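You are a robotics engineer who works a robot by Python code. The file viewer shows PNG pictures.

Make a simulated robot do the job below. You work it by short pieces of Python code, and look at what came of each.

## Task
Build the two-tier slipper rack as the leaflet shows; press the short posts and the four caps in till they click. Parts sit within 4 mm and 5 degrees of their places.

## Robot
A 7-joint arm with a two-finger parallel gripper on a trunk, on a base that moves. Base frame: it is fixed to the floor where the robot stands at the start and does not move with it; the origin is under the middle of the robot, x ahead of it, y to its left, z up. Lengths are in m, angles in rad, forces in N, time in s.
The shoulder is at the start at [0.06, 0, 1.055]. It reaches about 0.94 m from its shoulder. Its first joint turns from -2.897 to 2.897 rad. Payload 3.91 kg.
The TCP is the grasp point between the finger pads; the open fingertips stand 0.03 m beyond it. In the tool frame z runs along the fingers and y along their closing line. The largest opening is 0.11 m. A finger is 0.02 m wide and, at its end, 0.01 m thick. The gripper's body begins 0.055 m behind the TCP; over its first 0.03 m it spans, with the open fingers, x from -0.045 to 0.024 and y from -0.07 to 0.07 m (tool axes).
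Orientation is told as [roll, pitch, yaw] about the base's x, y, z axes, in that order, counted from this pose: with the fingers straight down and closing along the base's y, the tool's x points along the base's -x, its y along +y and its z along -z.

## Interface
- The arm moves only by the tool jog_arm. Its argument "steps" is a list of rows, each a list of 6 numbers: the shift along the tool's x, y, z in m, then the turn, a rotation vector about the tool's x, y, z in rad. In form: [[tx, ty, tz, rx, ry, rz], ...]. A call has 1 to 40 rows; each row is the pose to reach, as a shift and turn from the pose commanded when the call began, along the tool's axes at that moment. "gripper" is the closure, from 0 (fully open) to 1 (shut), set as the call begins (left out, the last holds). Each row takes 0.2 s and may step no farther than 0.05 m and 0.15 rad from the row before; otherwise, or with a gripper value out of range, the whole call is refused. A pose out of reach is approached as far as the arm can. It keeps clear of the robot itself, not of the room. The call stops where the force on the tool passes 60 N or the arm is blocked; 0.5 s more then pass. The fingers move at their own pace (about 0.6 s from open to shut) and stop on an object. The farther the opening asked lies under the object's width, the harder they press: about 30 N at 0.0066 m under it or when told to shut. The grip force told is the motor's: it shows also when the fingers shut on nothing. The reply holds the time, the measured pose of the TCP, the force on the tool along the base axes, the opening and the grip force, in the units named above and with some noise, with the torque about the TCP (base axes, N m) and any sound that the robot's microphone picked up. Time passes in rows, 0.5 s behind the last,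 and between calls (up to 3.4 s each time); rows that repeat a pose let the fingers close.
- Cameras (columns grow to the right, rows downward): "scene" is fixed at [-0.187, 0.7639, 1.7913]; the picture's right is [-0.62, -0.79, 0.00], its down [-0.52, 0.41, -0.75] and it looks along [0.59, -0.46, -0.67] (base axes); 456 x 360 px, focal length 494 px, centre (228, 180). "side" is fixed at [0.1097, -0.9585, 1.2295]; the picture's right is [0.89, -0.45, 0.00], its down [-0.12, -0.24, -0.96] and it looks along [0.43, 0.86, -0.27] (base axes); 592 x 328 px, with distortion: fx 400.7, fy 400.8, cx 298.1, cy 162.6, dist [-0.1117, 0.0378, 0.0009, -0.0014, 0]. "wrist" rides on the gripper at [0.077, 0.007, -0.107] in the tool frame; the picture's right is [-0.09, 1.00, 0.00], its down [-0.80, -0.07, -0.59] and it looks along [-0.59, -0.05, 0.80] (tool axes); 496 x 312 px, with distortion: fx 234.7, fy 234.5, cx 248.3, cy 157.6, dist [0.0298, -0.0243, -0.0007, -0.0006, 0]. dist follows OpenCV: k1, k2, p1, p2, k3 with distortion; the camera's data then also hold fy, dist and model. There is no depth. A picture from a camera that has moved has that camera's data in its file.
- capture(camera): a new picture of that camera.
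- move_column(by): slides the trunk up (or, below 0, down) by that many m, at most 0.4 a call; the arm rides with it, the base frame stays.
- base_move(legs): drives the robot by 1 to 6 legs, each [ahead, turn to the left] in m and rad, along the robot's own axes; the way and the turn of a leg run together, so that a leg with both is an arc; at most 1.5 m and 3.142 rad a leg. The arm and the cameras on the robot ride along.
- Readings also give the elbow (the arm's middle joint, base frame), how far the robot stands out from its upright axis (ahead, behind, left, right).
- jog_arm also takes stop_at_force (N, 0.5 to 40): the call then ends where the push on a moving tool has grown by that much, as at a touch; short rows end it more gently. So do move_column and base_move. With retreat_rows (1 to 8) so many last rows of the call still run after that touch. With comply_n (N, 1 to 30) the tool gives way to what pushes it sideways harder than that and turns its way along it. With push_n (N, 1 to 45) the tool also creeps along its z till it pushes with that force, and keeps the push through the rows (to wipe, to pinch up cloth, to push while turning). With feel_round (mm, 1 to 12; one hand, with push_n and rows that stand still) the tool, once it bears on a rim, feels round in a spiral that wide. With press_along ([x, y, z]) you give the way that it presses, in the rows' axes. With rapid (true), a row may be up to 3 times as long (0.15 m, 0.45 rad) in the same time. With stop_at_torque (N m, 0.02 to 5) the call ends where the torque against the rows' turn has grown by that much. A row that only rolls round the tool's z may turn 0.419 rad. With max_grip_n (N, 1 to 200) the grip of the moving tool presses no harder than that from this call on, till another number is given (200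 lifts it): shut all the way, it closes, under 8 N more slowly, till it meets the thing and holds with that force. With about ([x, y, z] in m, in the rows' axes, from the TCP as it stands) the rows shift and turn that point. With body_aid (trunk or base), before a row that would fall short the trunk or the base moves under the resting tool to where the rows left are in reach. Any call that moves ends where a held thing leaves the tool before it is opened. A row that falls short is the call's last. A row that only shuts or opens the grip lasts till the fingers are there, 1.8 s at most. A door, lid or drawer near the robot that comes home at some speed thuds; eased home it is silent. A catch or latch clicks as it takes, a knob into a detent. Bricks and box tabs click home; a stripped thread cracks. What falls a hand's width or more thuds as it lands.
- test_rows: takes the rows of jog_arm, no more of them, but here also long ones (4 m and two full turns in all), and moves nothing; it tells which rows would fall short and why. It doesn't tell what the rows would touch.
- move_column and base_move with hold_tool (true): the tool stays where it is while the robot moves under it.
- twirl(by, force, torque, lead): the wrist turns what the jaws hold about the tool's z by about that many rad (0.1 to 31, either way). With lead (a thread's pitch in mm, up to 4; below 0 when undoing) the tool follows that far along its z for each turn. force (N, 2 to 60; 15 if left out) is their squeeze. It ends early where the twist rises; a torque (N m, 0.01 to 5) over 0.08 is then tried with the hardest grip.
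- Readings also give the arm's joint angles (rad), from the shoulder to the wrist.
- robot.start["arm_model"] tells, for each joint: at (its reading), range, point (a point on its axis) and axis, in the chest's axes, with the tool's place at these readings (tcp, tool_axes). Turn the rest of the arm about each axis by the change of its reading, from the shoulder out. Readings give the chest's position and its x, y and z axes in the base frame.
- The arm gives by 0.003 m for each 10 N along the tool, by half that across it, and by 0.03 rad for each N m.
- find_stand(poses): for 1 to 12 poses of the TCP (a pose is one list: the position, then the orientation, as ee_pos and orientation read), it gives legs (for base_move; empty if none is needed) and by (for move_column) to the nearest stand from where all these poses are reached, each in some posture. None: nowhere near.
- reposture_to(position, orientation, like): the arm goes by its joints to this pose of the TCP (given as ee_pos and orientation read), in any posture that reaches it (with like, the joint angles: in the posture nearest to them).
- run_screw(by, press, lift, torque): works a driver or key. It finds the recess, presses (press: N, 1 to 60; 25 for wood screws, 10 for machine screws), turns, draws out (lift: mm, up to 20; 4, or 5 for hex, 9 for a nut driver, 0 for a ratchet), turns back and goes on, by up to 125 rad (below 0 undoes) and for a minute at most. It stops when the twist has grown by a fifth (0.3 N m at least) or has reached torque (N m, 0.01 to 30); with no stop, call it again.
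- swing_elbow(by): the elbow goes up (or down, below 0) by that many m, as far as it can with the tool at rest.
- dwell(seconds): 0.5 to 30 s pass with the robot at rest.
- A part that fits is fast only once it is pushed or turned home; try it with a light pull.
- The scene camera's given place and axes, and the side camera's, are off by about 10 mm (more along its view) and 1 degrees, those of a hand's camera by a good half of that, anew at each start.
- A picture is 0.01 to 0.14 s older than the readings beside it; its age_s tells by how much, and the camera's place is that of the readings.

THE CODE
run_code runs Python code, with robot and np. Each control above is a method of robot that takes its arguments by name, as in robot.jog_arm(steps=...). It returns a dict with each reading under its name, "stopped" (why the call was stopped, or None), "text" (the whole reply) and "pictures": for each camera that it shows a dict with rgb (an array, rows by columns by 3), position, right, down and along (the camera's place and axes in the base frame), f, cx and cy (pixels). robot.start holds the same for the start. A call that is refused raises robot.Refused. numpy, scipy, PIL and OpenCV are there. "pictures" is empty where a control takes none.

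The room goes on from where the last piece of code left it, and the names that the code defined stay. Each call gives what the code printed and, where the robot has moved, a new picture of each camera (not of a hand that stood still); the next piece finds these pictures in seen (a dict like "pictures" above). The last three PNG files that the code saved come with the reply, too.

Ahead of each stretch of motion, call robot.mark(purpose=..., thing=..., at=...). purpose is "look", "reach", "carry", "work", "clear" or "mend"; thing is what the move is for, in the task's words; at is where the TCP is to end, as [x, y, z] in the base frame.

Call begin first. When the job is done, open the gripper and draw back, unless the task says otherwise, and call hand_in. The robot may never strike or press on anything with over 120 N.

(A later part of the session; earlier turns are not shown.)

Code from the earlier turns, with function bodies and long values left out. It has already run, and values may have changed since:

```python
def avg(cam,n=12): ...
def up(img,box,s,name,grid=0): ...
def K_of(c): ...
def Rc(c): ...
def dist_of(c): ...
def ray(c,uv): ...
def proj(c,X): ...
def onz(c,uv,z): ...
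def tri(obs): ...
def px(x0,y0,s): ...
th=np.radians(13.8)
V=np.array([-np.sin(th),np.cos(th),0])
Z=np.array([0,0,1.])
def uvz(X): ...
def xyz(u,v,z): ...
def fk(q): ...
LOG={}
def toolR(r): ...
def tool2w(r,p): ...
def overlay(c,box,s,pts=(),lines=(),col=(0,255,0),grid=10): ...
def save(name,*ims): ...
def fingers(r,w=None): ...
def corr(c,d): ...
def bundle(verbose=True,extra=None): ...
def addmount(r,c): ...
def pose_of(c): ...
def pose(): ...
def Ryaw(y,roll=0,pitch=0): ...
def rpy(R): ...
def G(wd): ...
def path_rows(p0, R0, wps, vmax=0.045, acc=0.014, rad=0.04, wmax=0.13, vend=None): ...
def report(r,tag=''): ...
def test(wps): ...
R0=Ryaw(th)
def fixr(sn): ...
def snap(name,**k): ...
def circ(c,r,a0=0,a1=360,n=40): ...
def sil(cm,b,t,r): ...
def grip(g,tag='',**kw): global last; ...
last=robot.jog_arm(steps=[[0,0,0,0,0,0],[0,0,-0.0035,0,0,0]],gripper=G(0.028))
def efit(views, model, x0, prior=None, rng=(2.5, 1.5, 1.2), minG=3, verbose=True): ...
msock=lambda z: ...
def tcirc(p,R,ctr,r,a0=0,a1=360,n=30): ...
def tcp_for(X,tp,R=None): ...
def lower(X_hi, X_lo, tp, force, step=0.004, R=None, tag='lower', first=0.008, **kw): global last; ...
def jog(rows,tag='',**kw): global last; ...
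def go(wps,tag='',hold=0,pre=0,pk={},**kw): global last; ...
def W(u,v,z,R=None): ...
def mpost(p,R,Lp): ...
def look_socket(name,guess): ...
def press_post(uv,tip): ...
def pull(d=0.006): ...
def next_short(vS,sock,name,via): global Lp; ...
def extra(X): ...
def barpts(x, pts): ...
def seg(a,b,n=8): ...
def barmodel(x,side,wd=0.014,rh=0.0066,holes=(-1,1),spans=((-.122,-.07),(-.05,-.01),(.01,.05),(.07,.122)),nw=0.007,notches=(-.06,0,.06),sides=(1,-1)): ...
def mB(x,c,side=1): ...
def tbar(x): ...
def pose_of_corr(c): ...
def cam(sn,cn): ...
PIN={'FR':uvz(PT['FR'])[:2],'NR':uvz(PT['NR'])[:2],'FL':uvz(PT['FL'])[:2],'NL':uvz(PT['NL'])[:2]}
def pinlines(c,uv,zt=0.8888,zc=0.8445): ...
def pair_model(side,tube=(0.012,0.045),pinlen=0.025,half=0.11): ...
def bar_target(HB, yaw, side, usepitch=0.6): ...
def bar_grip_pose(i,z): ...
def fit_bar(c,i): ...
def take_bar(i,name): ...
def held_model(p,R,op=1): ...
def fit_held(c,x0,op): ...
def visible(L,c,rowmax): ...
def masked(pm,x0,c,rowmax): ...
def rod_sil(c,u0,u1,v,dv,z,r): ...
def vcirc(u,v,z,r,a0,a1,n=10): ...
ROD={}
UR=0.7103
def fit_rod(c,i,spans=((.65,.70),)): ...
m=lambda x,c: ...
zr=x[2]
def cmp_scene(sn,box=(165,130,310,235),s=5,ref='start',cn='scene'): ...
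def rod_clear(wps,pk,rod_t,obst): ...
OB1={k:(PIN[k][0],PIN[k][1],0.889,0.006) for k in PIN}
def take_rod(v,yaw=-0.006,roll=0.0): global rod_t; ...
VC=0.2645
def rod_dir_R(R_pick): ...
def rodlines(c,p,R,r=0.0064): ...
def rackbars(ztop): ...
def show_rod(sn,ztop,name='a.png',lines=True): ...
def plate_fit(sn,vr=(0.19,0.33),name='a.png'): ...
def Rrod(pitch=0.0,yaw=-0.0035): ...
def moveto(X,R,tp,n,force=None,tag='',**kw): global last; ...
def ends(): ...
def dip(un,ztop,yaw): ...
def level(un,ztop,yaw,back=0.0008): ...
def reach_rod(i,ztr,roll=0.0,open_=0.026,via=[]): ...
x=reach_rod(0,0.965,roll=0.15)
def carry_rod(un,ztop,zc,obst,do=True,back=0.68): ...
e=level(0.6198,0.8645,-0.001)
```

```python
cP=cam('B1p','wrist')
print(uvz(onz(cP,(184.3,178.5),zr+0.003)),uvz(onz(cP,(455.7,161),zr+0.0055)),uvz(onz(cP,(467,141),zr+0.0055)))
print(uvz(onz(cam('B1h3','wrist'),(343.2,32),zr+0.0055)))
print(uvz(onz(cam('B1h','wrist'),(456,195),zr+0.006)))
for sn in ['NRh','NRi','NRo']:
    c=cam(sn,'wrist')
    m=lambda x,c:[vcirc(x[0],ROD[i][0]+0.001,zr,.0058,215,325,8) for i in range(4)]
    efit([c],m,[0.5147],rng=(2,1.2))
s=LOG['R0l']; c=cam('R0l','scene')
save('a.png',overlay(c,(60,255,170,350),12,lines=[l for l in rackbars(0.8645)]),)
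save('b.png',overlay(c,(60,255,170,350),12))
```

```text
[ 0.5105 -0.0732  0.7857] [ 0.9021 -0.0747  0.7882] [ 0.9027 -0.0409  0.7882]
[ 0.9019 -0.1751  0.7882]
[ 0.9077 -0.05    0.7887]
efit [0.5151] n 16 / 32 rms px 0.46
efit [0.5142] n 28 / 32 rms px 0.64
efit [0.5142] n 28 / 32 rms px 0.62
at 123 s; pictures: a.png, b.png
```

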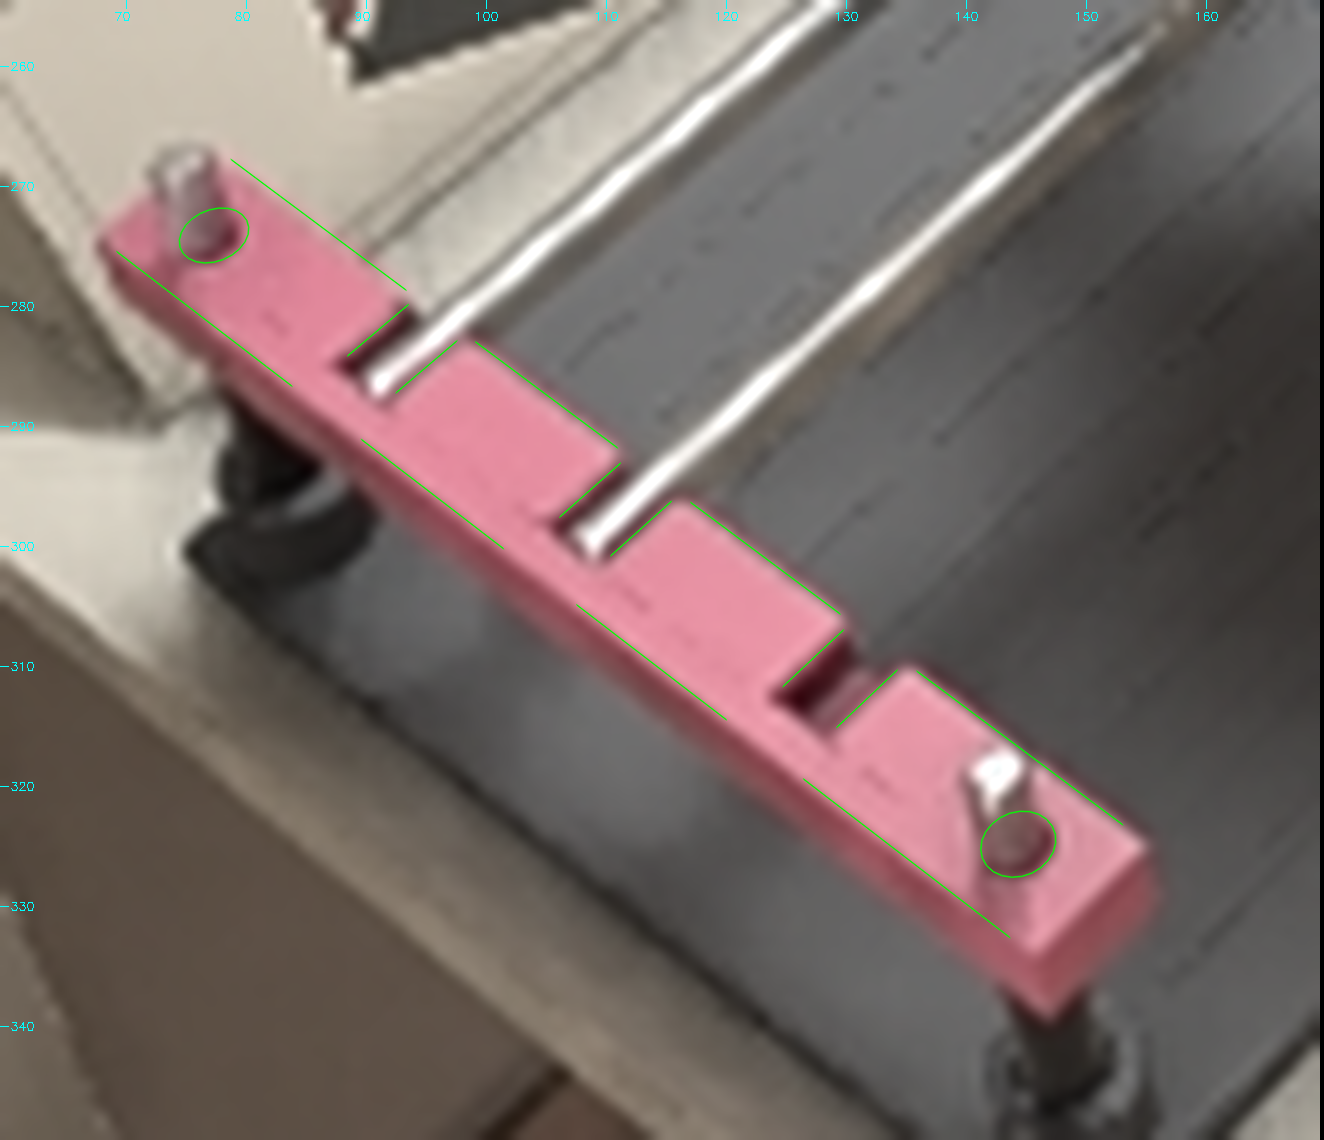

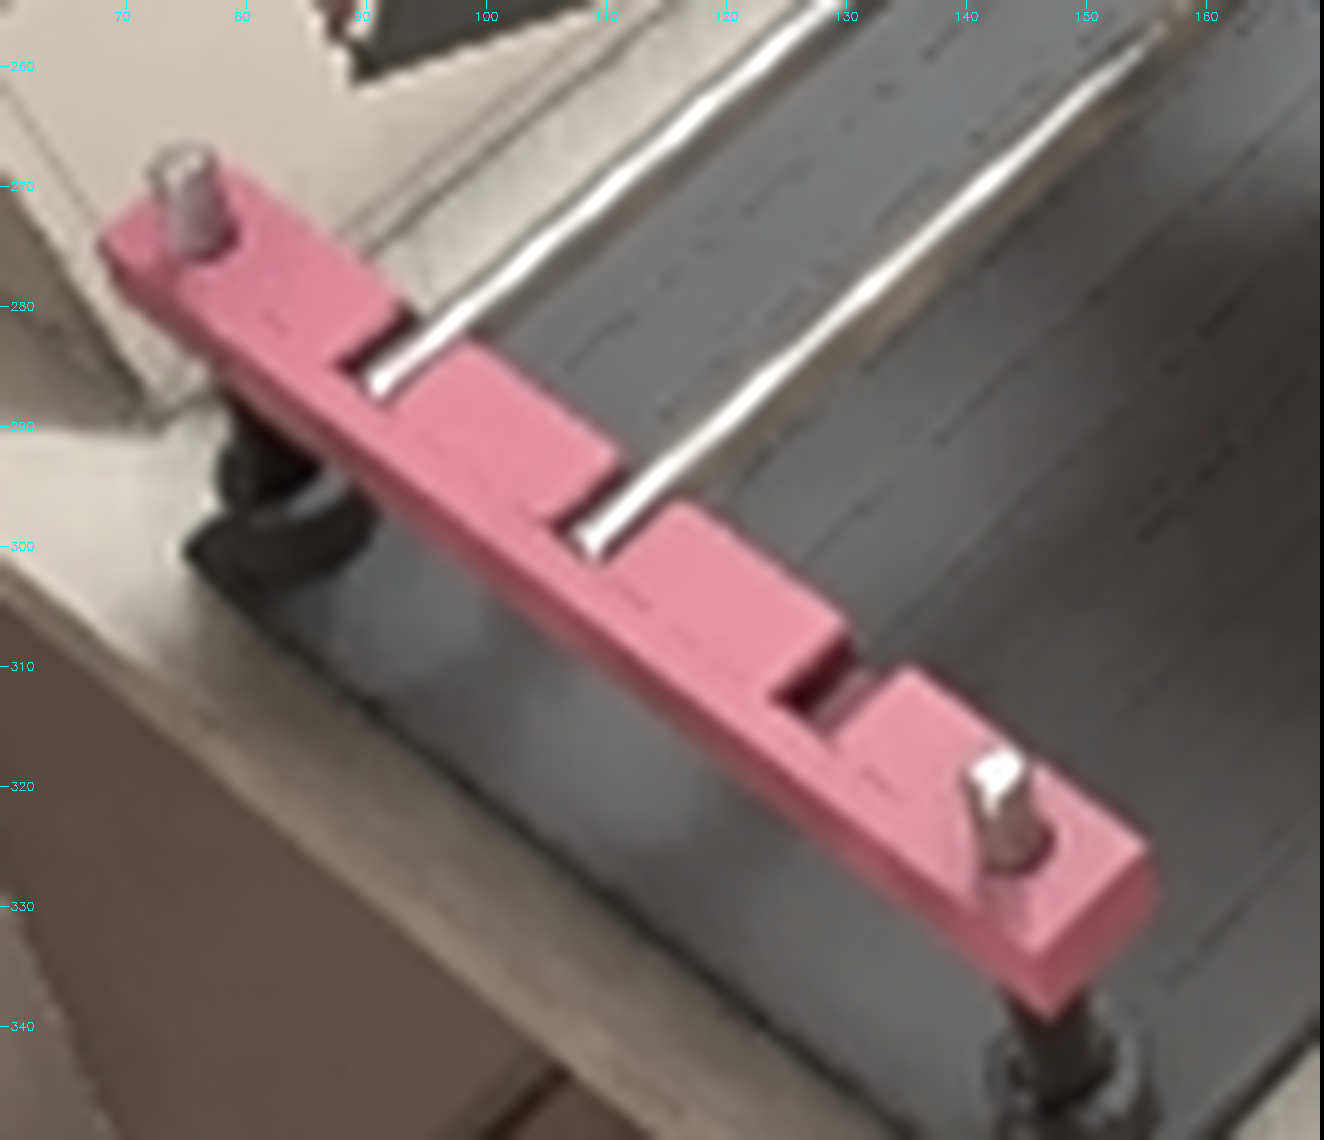

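```python
x=reach_rod(2,0.965)
```

```text
open t 123.8 uvz [0.6198 0.2625 0.8789] rpy [ 0.0055 -0.0069 -1.5727] F [-0.  -0.1 -0.3] T [-0.05  0.02  0.  ] w 0.0256 g 0.0 stop None ['mean force: [0.16, -0.01, -0.54]', "joints allow a turn about the tool's z of: [1.745, -6.109]"]
 n=21 t 128.5 uvz [ 0.711  -0.075   0.8277] rpy [ 0.0072  0.004  -0.0043] F [0.  0.1 0.3] T [ 0.01 -0.01 -0.01] w 0.0256 g 0.0 stop None ["joints allow a turn about the tool's z of: [4.014, -3.665]"]
efit [-0.0755 -0.0048  0.0065] n 23 / 24 rms px 0.12
at 129 s; pictures: scene, wrist, side, a.png
```

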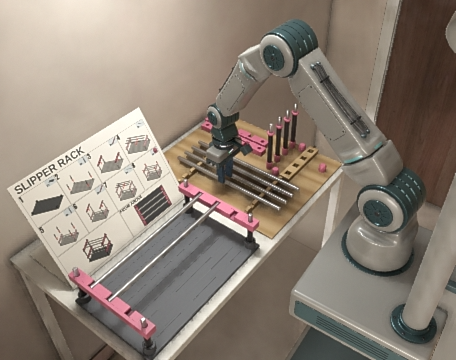

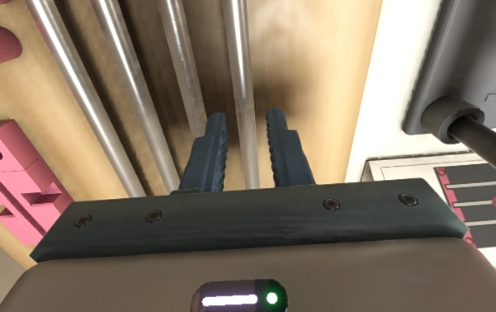

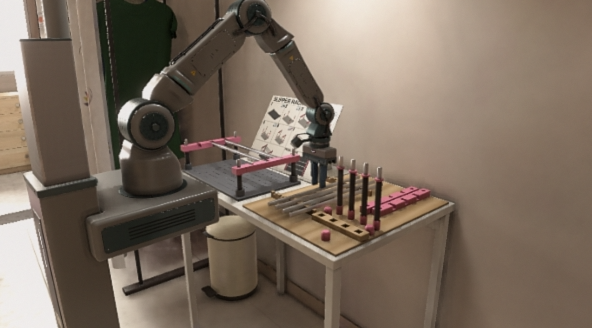

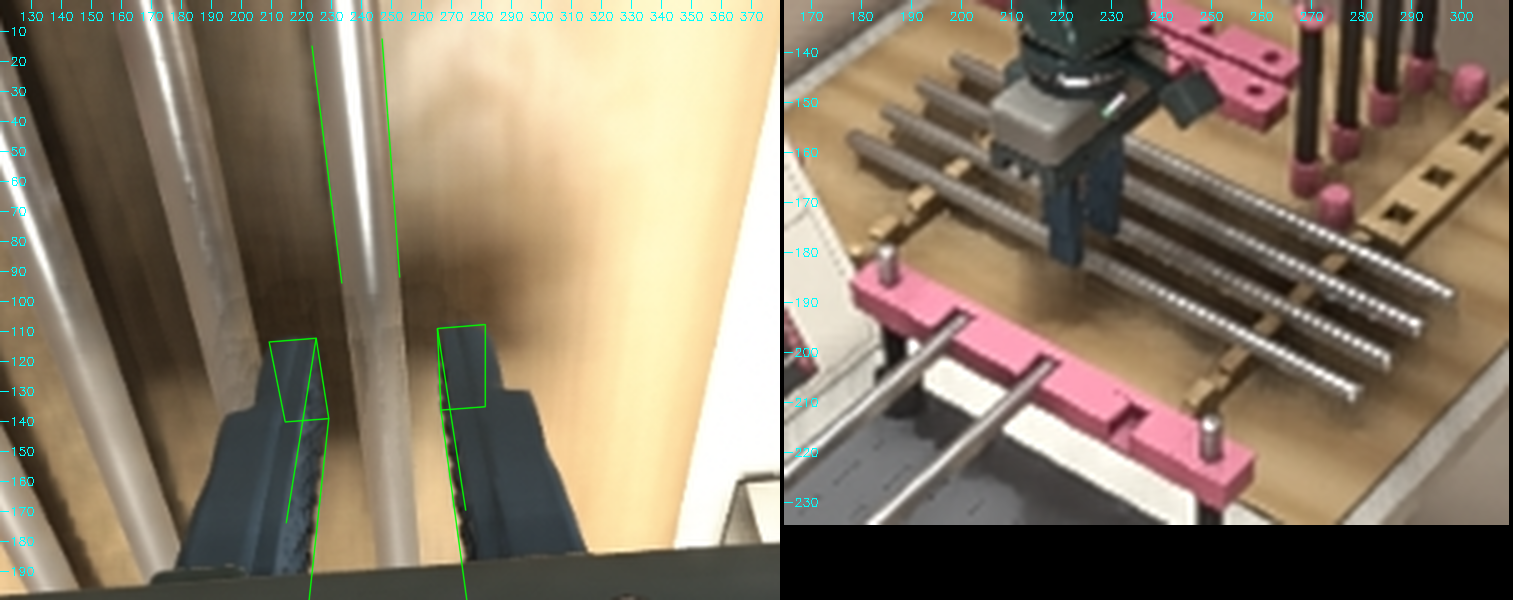

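```python
p,R=take_rod(x[0])
carry_rod(0.5598,0.8645,0.965,OB1,back=0.68)
snap('R2p'); xx,y=plate_fit('R2p',vr=(0.22,0.33)); show_rod('R2p',0.8645,'b.png'); ends()
```

```text
n=3 t 129.5 uvz [ 0.7104 -0.0759  0.8053] rpy [-0.0019 -0.0001 -0.0053] F [ 0.1  0.8 -0.4] T [-0.02  0.01 -0.03] w 0.0256 g 0.0 stop None ["joints allow a turn about the tool's z of: [4.014, -3.665]"]
shut t 130.1 uvz [ 0.7104 -0.0759  0.8051] rpy [-0.0019 -0.0002 -0.0051] F [-0.2 -0.1  0.1] T [-0.04 -0.    0.01] w 0.0115 g 30.1 stop None ['mean force: [-0.34, 0.11, -0.27]', "joints allow a turn about the tool's z of: [4.014, -3.665]"]
rod in tool [0.0001 0.     0.0224]
22 {'leaflet': 0.101, 'FR': 0.083, 'NR': 0.036, 'FL': 0.159, 'NL': 0.037, 'L1': 0.131, 'bar': 0.043}
 n=22 t 135.2 uvz [0.5615 0.267  0.9082] rpy [ 0.0011  0.0315 -1.5788] F [-0.   0.2 -0.4] T [-0.02 -0.01 -0.02] w 0.0115 g 29.9 stop None ["joints allow a turn about the tool's z of: [1.745, -6.109]"]
efit [ 0.6207 -0.0003  0.1292] n 47 / 50 rms px 0.14
efit [-0.0004  0.0059  0.0224  0.0065] n 44 / 48 rms px 0.34
   right [0.56   0.0729 0.8797] mid [0.5616 0.2678 0.8858] left [0.5631 0.4627 0.8919]
at 135 s; pictures: scene, wrist, side, a.png, b.png
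```

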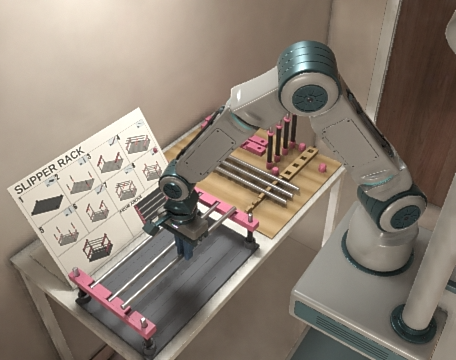

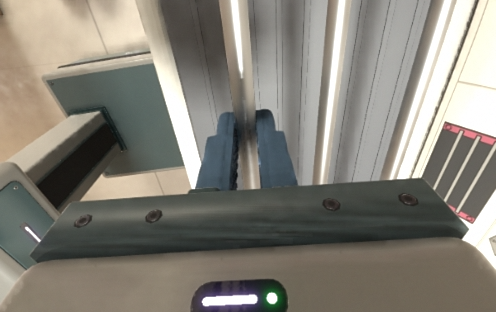

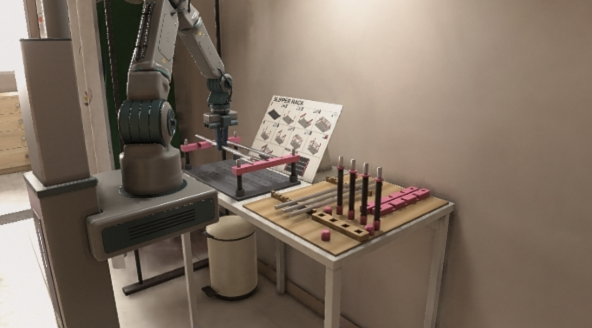

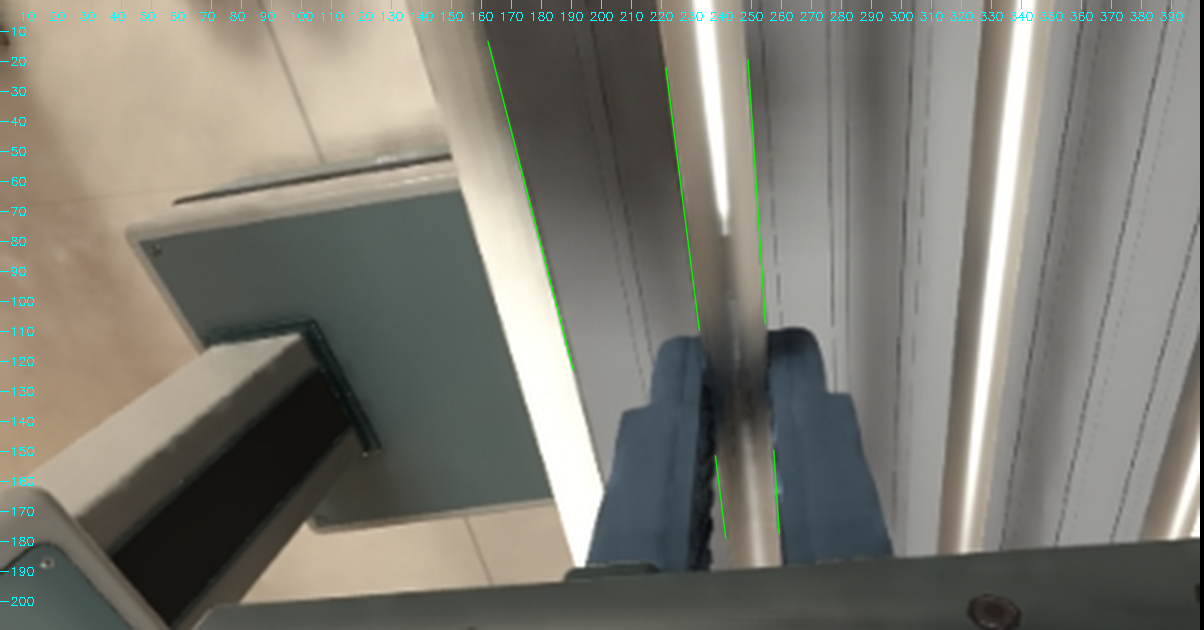

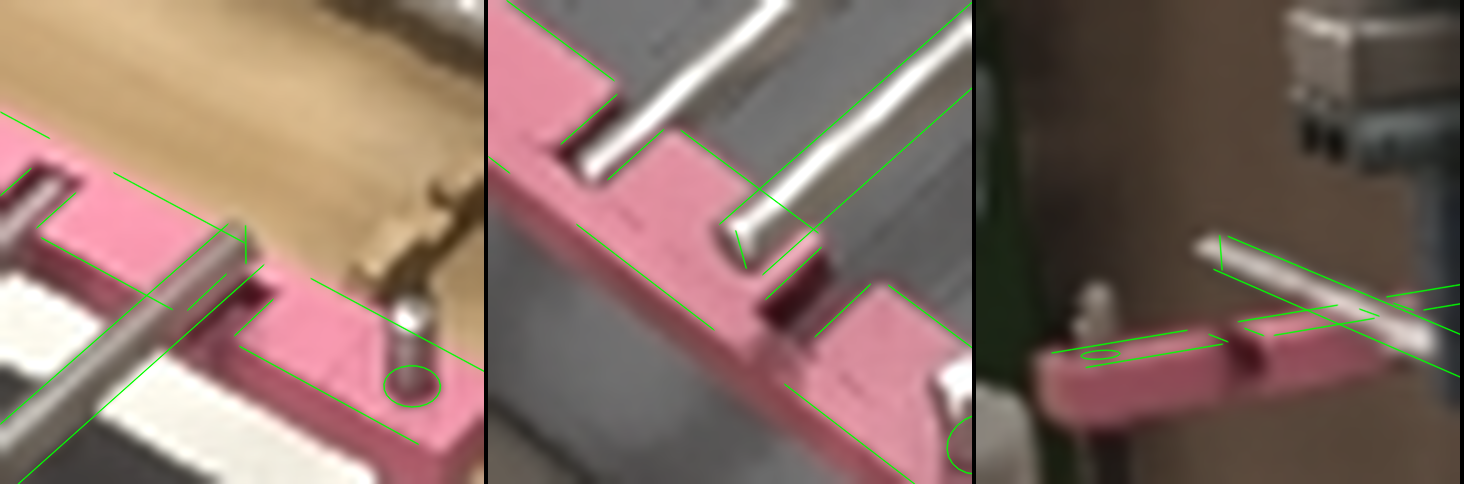

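```python
def dip(un,ztop,yaw,v0=VC+0.0012):
    Rt=Rrod(0.035,yaw)
    robot.mark(purpose='carry',thing='rod',at=list(tcp_for(xyz(un,VC,ztop-0.0075),rod_t,Rrod(0,yaw))))
    lower(xyz(un,v0,ztop+0.016),xyz(un,v0,ztop+0.0025),rod_t,3,R=Rt,step=0.004)
    e=ends()
    assert e[0][2]<ztop-0.001
    p,R=pose()
    jog([np.r_[R.T@(-V*0.0012*(i+1)),0,0,0] for i in range(9)],'slide',stop_at_force=2.5)
    return ends()
e=dip(0.5604,0.8645,0.0)
assert last['stopped'] and 0.062<e[0][1]<0.072
e=level(0.5604,0.8645,0.0)
snap('R2l'); show_rod('R2l',0.8645,'b.png',False)
```

```text
lower t 136.7 uvz [0.5583 0.2643 0.8901] rpy [-0.0049  0.0395 -1.5704] F [-0.4  0.1 -0.2] T [-0.01  0.   -0.04] w 0.0115 g 30.3 stop None ["joints allow a turn about the tool's z of: [1.745, -6.109]"]
   point at [0.5582 0.2652 0.8677]
   right [0.5582 0.0704 0.86  ] mid [0.5582 0.2652 0.8677] left [0.5581 0.4601 0.8754]
slide t 138.5 uvz [0.5577 0.2612 0.8887] rpy [-0.0036  0.0391 -1.5715] F [-0.2  0.  -1.4] T [ 0.06 -0.    0.03] w 0.0115 g 29.9 stop stopped in row 6: the force on the tool changed by as much as was asked; the commanded pose now lies on the row's line, as far along as the tool got ["joints allow a turn about the tool's z of: [1.745, -6.109]", "stopped in row 6: the force on the tool changed by as much as was asked; the commanded pose now lies on the row's line, as far along as the tool got"]
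   right [0.5575 0.0673 0.8587] mid [0.5576 0.2621 0.8663] left [0.5577 0.457  0.8739]
   right [0.5575 0.0673 0.8587] mid [0.5576 0.2621 0.8663] left [0.5577 0.457  0.8739]
level t 140.0 uvz [0.5613 0.2612 0.8788] rpy [ 0.0002 -0.0045 -1.5716] F [-1.1 -0.  -0.2] T [ 0.03  0.03 -0.1 ] w 0.0115 g 29.3 stop None ["joints allow a turn about the tool's z of: [1.745, -6.109]"]
   right [0.5612 0.0662 0.8573] mid [0.5613 0.2612 0.8564] left [0.5615 0.4562 0.8555]
at 140 s; pictures: scene, wrist, side, b.png
```

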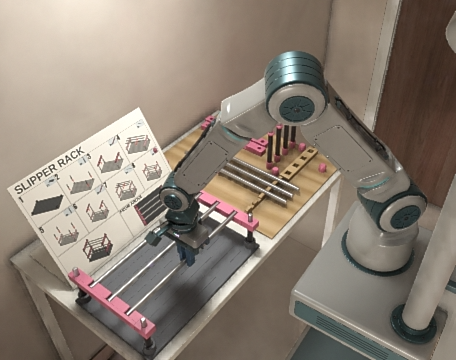

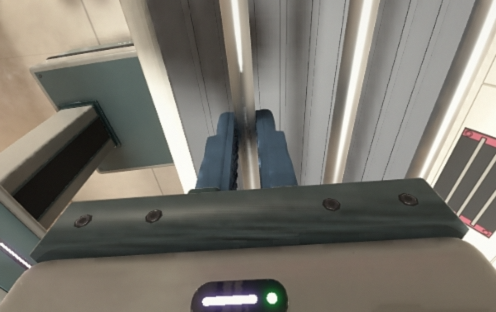

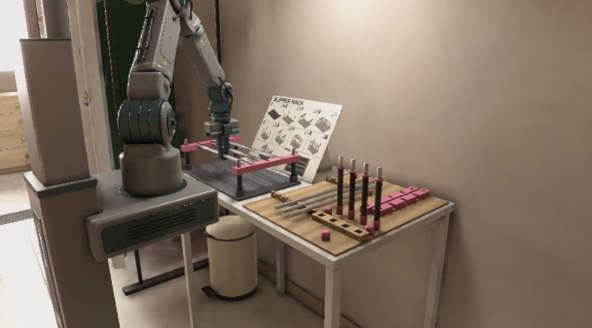

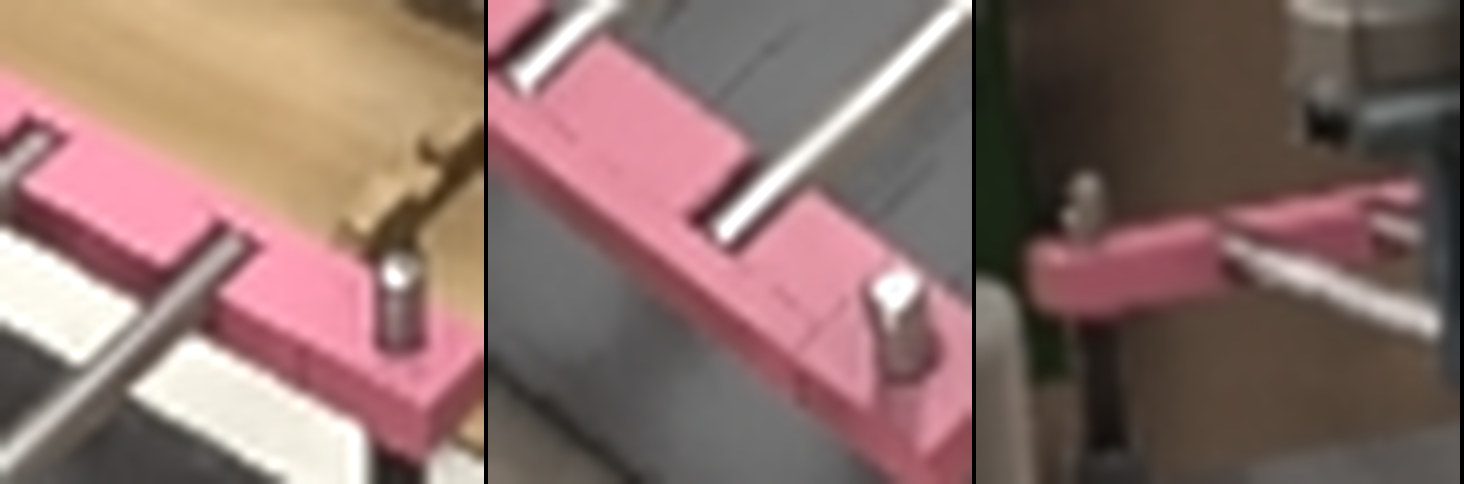

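```python
sh=0.06*np.array([np.cos(0.298),np.sin(0.298),0])
capD=uvz(tri([(cam('Bh','wrist'),(270+848/8-.5,70+701/8-.5)),(cam('B1p','wrist'),(410+(1392-724)/9-.5,125+112/9-.5))])[0]); print('capD',capD, uvz(onz(cam('Bh','wrist'),(270+848/8-.5,70+701/8-.5),0.789)))
Rm=Ryaw(th-np.pi/2)
for nm,pts in {'NR':[(.511,.075,1.12,R0),(.511,.075,1.04,R0)],'FL':[(.62,.3,1.10,R0),(.732,.455,1.11,R0),(.732,.455,1.04,R0)],'B3':[(.843,-.311,1.05,Rm),(.843,-.311,.80,Rm)],'capD':[(.925,-.04,1.0,R0),(.925,-.04,.80,R0)],'capA':[(.513,-.315,1.0,R0),(.513,-.315,.80,R0)],'barL':[(.62,.08,1.11,Rm),(.62,.447,1.11,Rm)]}.items():
    print(nm,test([(xyz(*p_[:3])-sh,p_[3]) for p_ in pts]))
```

```text
capD [ 0.9239 -0.0364  0.7888] [ 0.9256 -0.0357  0.789 ]
NR every row is in reach
FL every row is in reach
B3 every row is in reach
capD every row is in reach
capA every row is in reach
barL every row is in reach
at 140 s; pictures: scene, wrist, side
```

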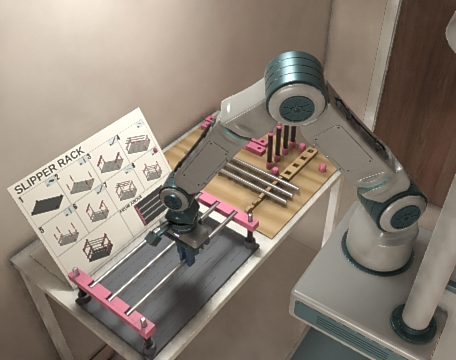

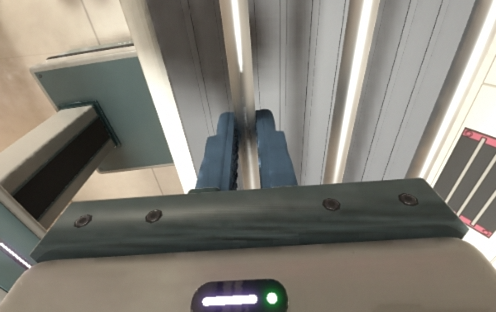

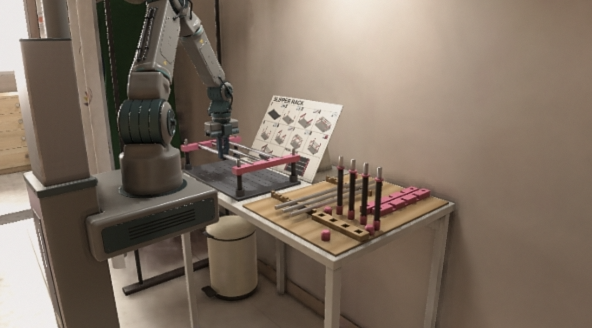

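```python
p,R=pose(); u,v,z=uvz(p)
robot.mark(purpose='clear',thing='rod',at=list(p+0.05*Z))
grip(G(0.032),'open'); snap('R2rel')
LP={1:(0.6535,-0.2253),2:(0.6533,-0.2705),3:(0.653,-0.3157),4:(0.6527,-0.3606)}
robot.mark(purpose='reach',thing='long post',at=list(xyz(*LP[1],0.9405)))
go([(xyz(u,v,0.98),R),(xyz(*LP[1],0.985)-sh,R0)],pk=dict(rad=[0.06],wmax=0.14))
last=robot.base_move(legs=[[0.06,0.0]]); report(last,'base'); print(last['chest position'],last['robot x, y, heading'])
s=snap('L1h'); c=cam('L1h','wrist')
def lmodel(i):
    def m(x,c):
        X=xyz(x[0],x[1],x[2]); d=uvz(c['position']-X); ac=np.degrees(np.arctan2(d[1],d[0]))
        return [circ(X,.011,ac+85,ac+125,8),circ(X,.011,ac-125,ac-85,8),circ(X,.011,ac-50,ac+50,10),circ(X-.006*Z,.011,ac-70,ac+70,14)]+sil(c,X-.02*Z,X-.10*Z,.008)+sil(c,X+.012*Z,X+.024*Z,.006)
    return m
L=[]
for i in (1,2,3): L+=lmodel(i)([*LP[i],0.9065],c)+[circ(xyz(*LP[i],0.9362),.0035),circ(xyz(*LP[i],0.765),.0095)]
save('a.png',overlay(c,(80,20,320,170),6,lines=L))
```

```text
open t 140.5 uvz [0.5615 0.2613 0.8787] rpy [ 0.0005 -0.0045 -1.5722] F [0.4 0.2 0.6] T [ 0.   -0.02  0.  ] w 0.0316 g 0.1 stop None ['mean force: [-0.73, 0.06, -0.13]', "joints allow a turn about the tool's z of: [1.745, -6.109]"]
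 n=20 t 145.0 uvz [ 0.5958 -0.2294  0.9833] rpy [ 0.0076 -0.0028 -0.0003] F [ 0.1 -0.2  0.7] T [-0.02  0.01  0.04] w 0.0316 g 0.0 stop None ["joints allow a turn about the tool's z of: [4.538, -3.491]"]
base t 146.2 uvz [ 0.6567 -0.2263  0.9822] rpy [ 0.007  -0.0014  0.0067] F [-0.3  0.1  0.1] T [0.01 0.02 0.  ] w 0.0316 g 0.0 stop None []
[0.2042, 0.0394, 1.0558] [0.205, 0.0403, 0.295]
at 146 s; pictures: scene, wrist, side, a.png
```

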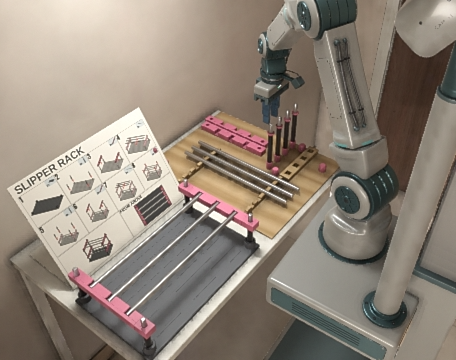

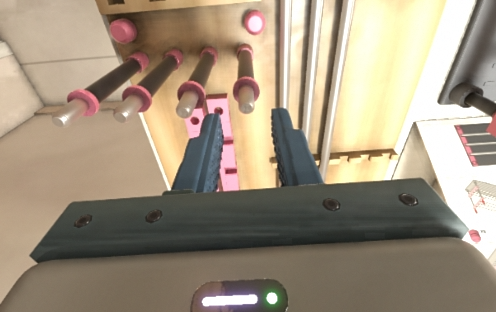

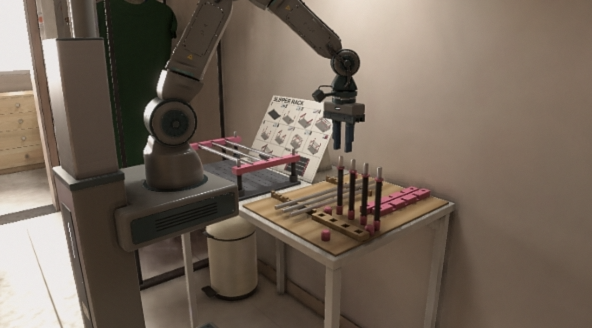

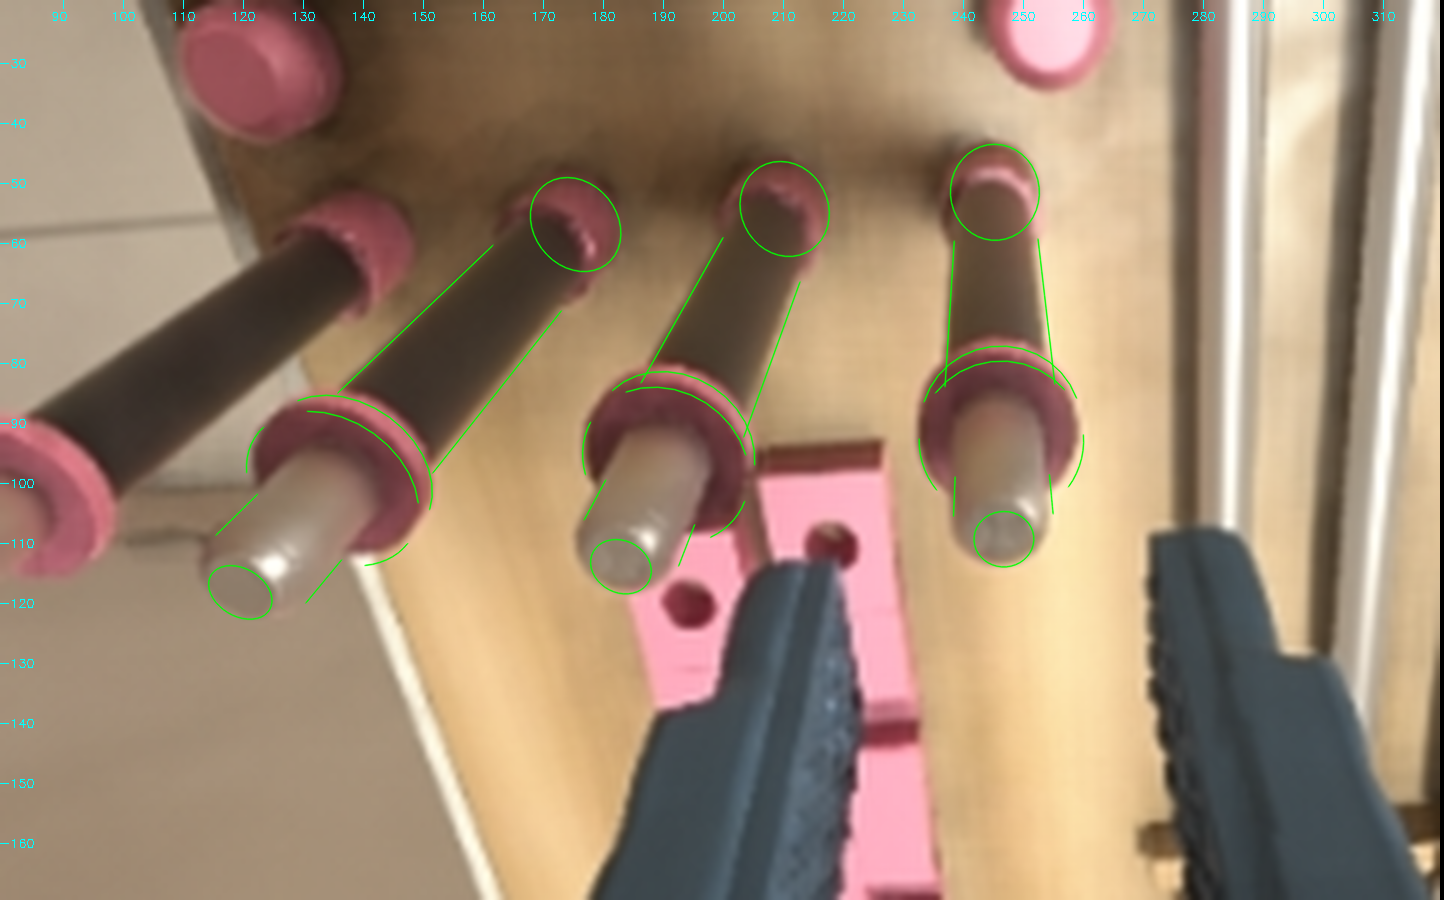

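```python
def m3(x,c): return sum([lmodel(i)([x[0]+x[3]*(i-1),x[1]-0.045*(i-1),x[2]],c) for i in (1,2,3)],[])
x=efit([c],m3,[0.6535,-0.2255,0.9065,0],[.005,.005,.005,.001],rng=(2,1.2))
ZC=x[2]
tg=xyz(x[0]+0.0003,x[1],ZC+0.0338)
robot.mark(purpose='reach',thing='long post',at=list(tg))
go([(tg,R0)],pk=dict(acc=0.01))
snap('L1o')
p,R=grip(1.0,'shut')
s=snap('L1g')
save('a.png',overlay(LOG['L1o']['wrist'],(190,30,310,175),6),overlay(LOG['L1g']['wrist'],(190,30,310,175),6))
```

```text
efit [ 0.6533 -0.2259  0.9044 -0.0002] n 229 / 264 rms px 0.38
 n=4 t 147.4 uvz [ 0.6531 -0.2246  0.938 ] rpy [ 0.0007 -0.0061 -0.0008] F [0.2 1.5 0.1] T [-0.01 -0.01 -0.01] w 0.0316 g 0.1 stop None ["joints allow a turn about the tool's z of: [4.538, -3.491]"]
shut t 147.9 uvz [ 0.6537 -0.2247  0.9399] rpy [-0.0042 -0.001  -0.0004] F [1.6 0.3 0.9] T [ 0.06 -0.06 -0.01] w 0.0109 g 30.4 stop None ['mean force: [0.13, 0.0, -0.05]', "joints allow a turn about the tool's z of: [4.538, -3.491]"]
at 148 s; pictures: scene, wrist, side, a.png
```

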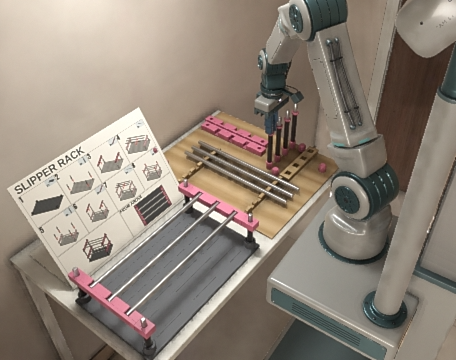

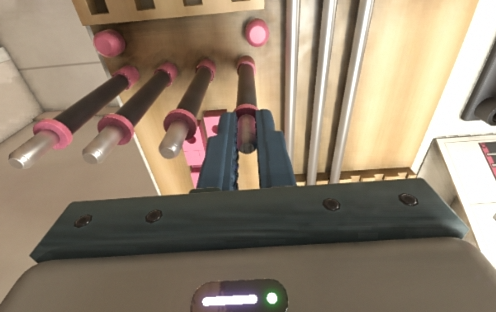

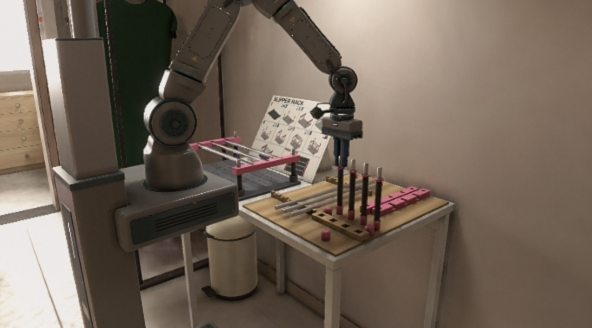

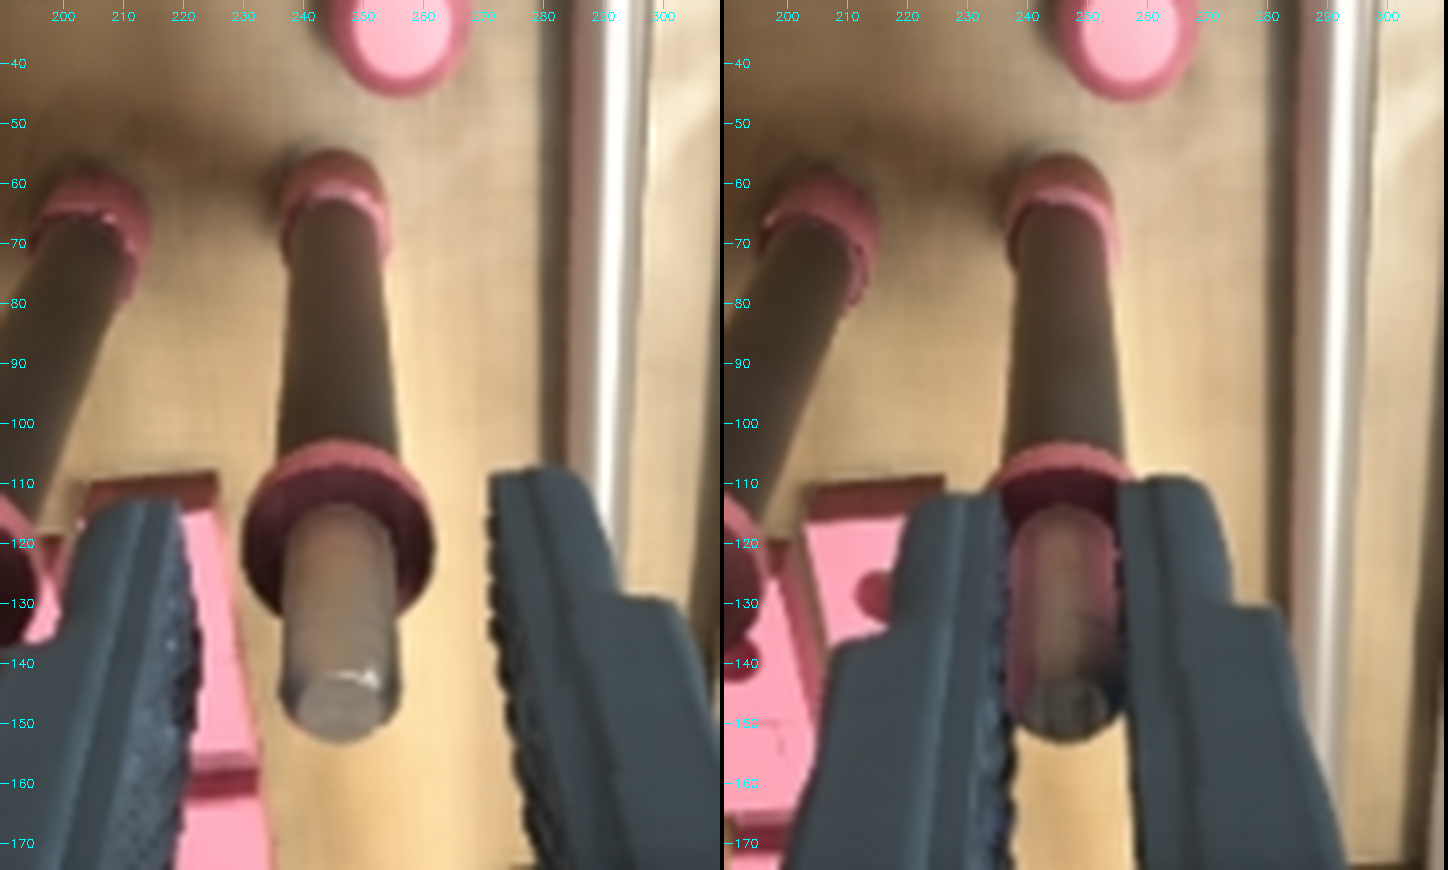

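```python
LL=0.1738
def carry_long(key,via):
    p,R=pose(); u,v,z=uvz(p)
    tg=xyz(*PIN[key],0.889+0.024+LL)
    robot.mark(purpose='carry',thing='long post',at=list(tg))
    go([W(u,v,1.0)]+via+[(tg,R0)],pk=dict(rad=[0.04]+[0.06]*(len(via)-1)+[0.04],vmax=0.045,acc=0.012))
    s=snap(key+'L'); return cam(key+'L','wrist')
c=carry_long('FL',[W(0.65,-0.06,1.105),W(0.722,0.41,1.105)])
def mlong(p,R):
    def m(x,c):
        top=np.array([x[0],x[1],LL-0.1404]); bot=np.array([x[2],x[3],LL])
        f=lambda t:p+R@(top+(bot-top)*t)
        return [tcirc(p,R,top,.011,150,210,12),tcirc(p,R,top+[0,0,.006],.011,130,230,16)]+sil(c,f(.18),f(.7),.008)+[tcirc(p,R,bot-[0,0,.0005],x[4],110,250,20)]+sil(c,f(.83),f(.98),x[4])
    return m
xp=efit([c],mlong(c['_p'],c['_R']),[0,0,0,0,.0095],[.005,.005,.005,.005,.001],rng=(2.5,1.5,1.2))
def pinbase(uv,z=0.8645): return [circ(xyz(*uv,z),.0065),circ(xyz(*uv,z+.0243),.0035)]
L=mlong(c['_p'],c['_R'])(xp,c)
save('a.png',overlay(c,(215,20,280,115),11,lines=L+pinbase(PIN['FL'])+[l for l in barmodel([0.6218,0.4548,-0.003,0.8645],-1,holes=())]),overlay(c,(215,20,280,115),11))
```

```text
n=20 t 153.1 uvz [0.7307 0.4534 1.089 ] rpy [ 0.0072 -0.0026 -0.0028] F [-0.   0.2 -0.5] T [0.   0.   0.02] w 0.0109 g 29.7 stop None ["joints allow a turn about the tool's z of: [2.443, -4.014]"]
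efit [-0.0004  0.      0.0005 -0.0005  0.0093] n 85 / 96 rms px 0.37
at 153 s; pictures: scene, wrist, side, a.png
```

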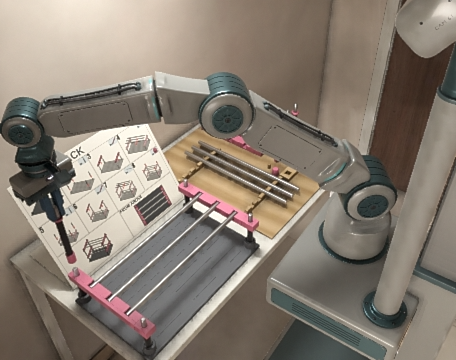

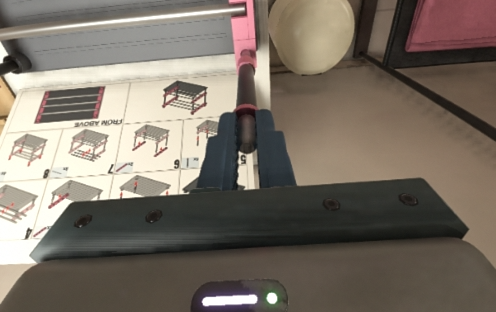

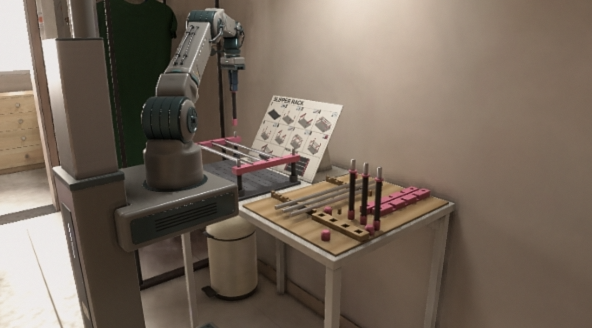

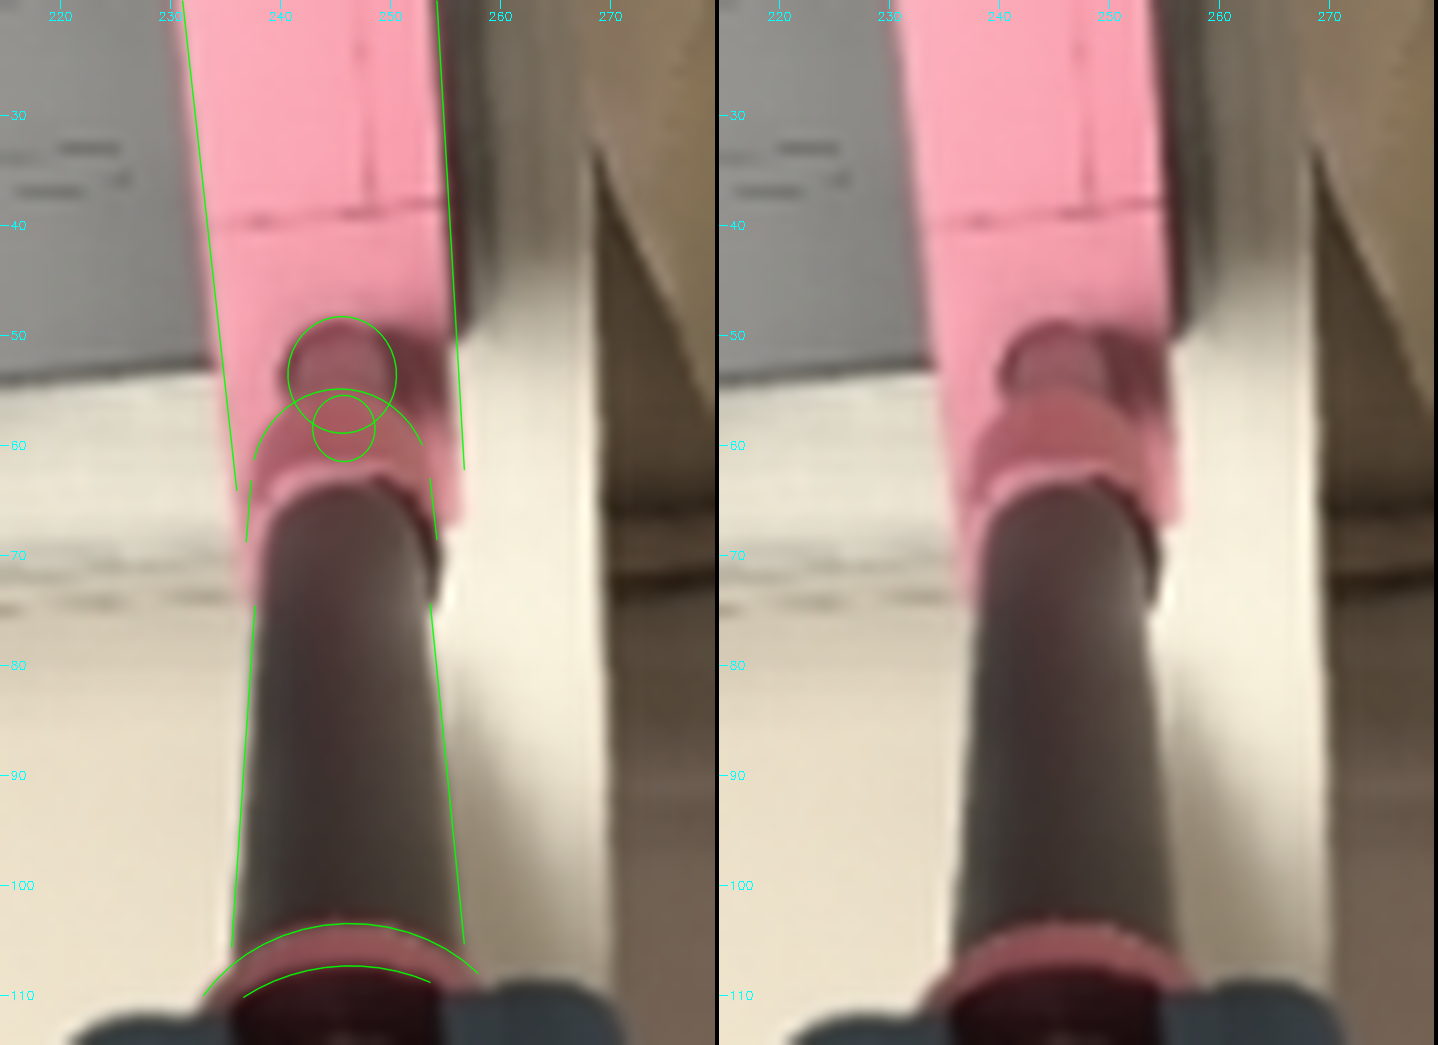

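```python
def fit_pin(c,key,z=0.8645,name='a.png',extra=[]):
    far=key[0]=='F'
    def m(x,c):
        L=[circ(xyz(x[0],x[1],z),.0065,105,255,20)]
        for sg in (1,-1): L.append(seg(xyz(x[0]-(0.036 if far else 0.016),x[1]+sg*.014,z),xyz(x[0]-0.008,x[1]+sg*.014,z),10))
        return L
    x=efit([c],m,PIN[key],[.005,.005],rng=(3,1.8,1.2))
    save(name,overlay(c,(215,20,280,115),9,lines=m(x,c)+extra))
    return x
def set_long(key,xq,xp):
    tp=np.array([xp[2],xp[3],LL]); ax=np.array([xp[2]-xp[0],xp[3]-xp[1],0.14])
    robot.mark(purpose='work',thing='long post',at=list(tcp_for(xyz(*xq,0.8645),tp)))
    return lower(xyz(*xq,0.897),xyz(*xq,0.860),tp,6,step=0.004)
xq=fit_pin(c,'FL'); assert np.linalg.norm(xq-PIN['FL'])<0.003
p,R=set_long('FL',xq,xp)
s=snap('FLd'); save('b.png',overlay(cam('FLd','wrist'),(215,20,280,115),9),overlay(cam('FLd','scene'),(45,230,105,300),12))
```

```text
efit [0.7321 0.454 ] n 38 / 40 rms px 0.17
lower t 156.6 uvz [0.732  0.4536 1.0388] rpy [0.0014 0.0047 0.002 ] F [-1.3  0.7  1.9] T [0.14 0.11 0.02] w 0.0109 g 29.8 stop stopped in row 13: the force on the tool changed by as much as was asked; the commanded pose now lies on the row's line, as far along as the tool got ["joints allow a turn about the tool's z of: [2.443, -4.189]", "stopped in row 13: the force on the tool changed by as much as was asked; the commanded pose now lies on the row's line, as far along as the tool got"]
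   point at [0.7307 0.4533 0.865 ]
at 157 s; pictures: scene, wrist, side, a.png, b.png
```

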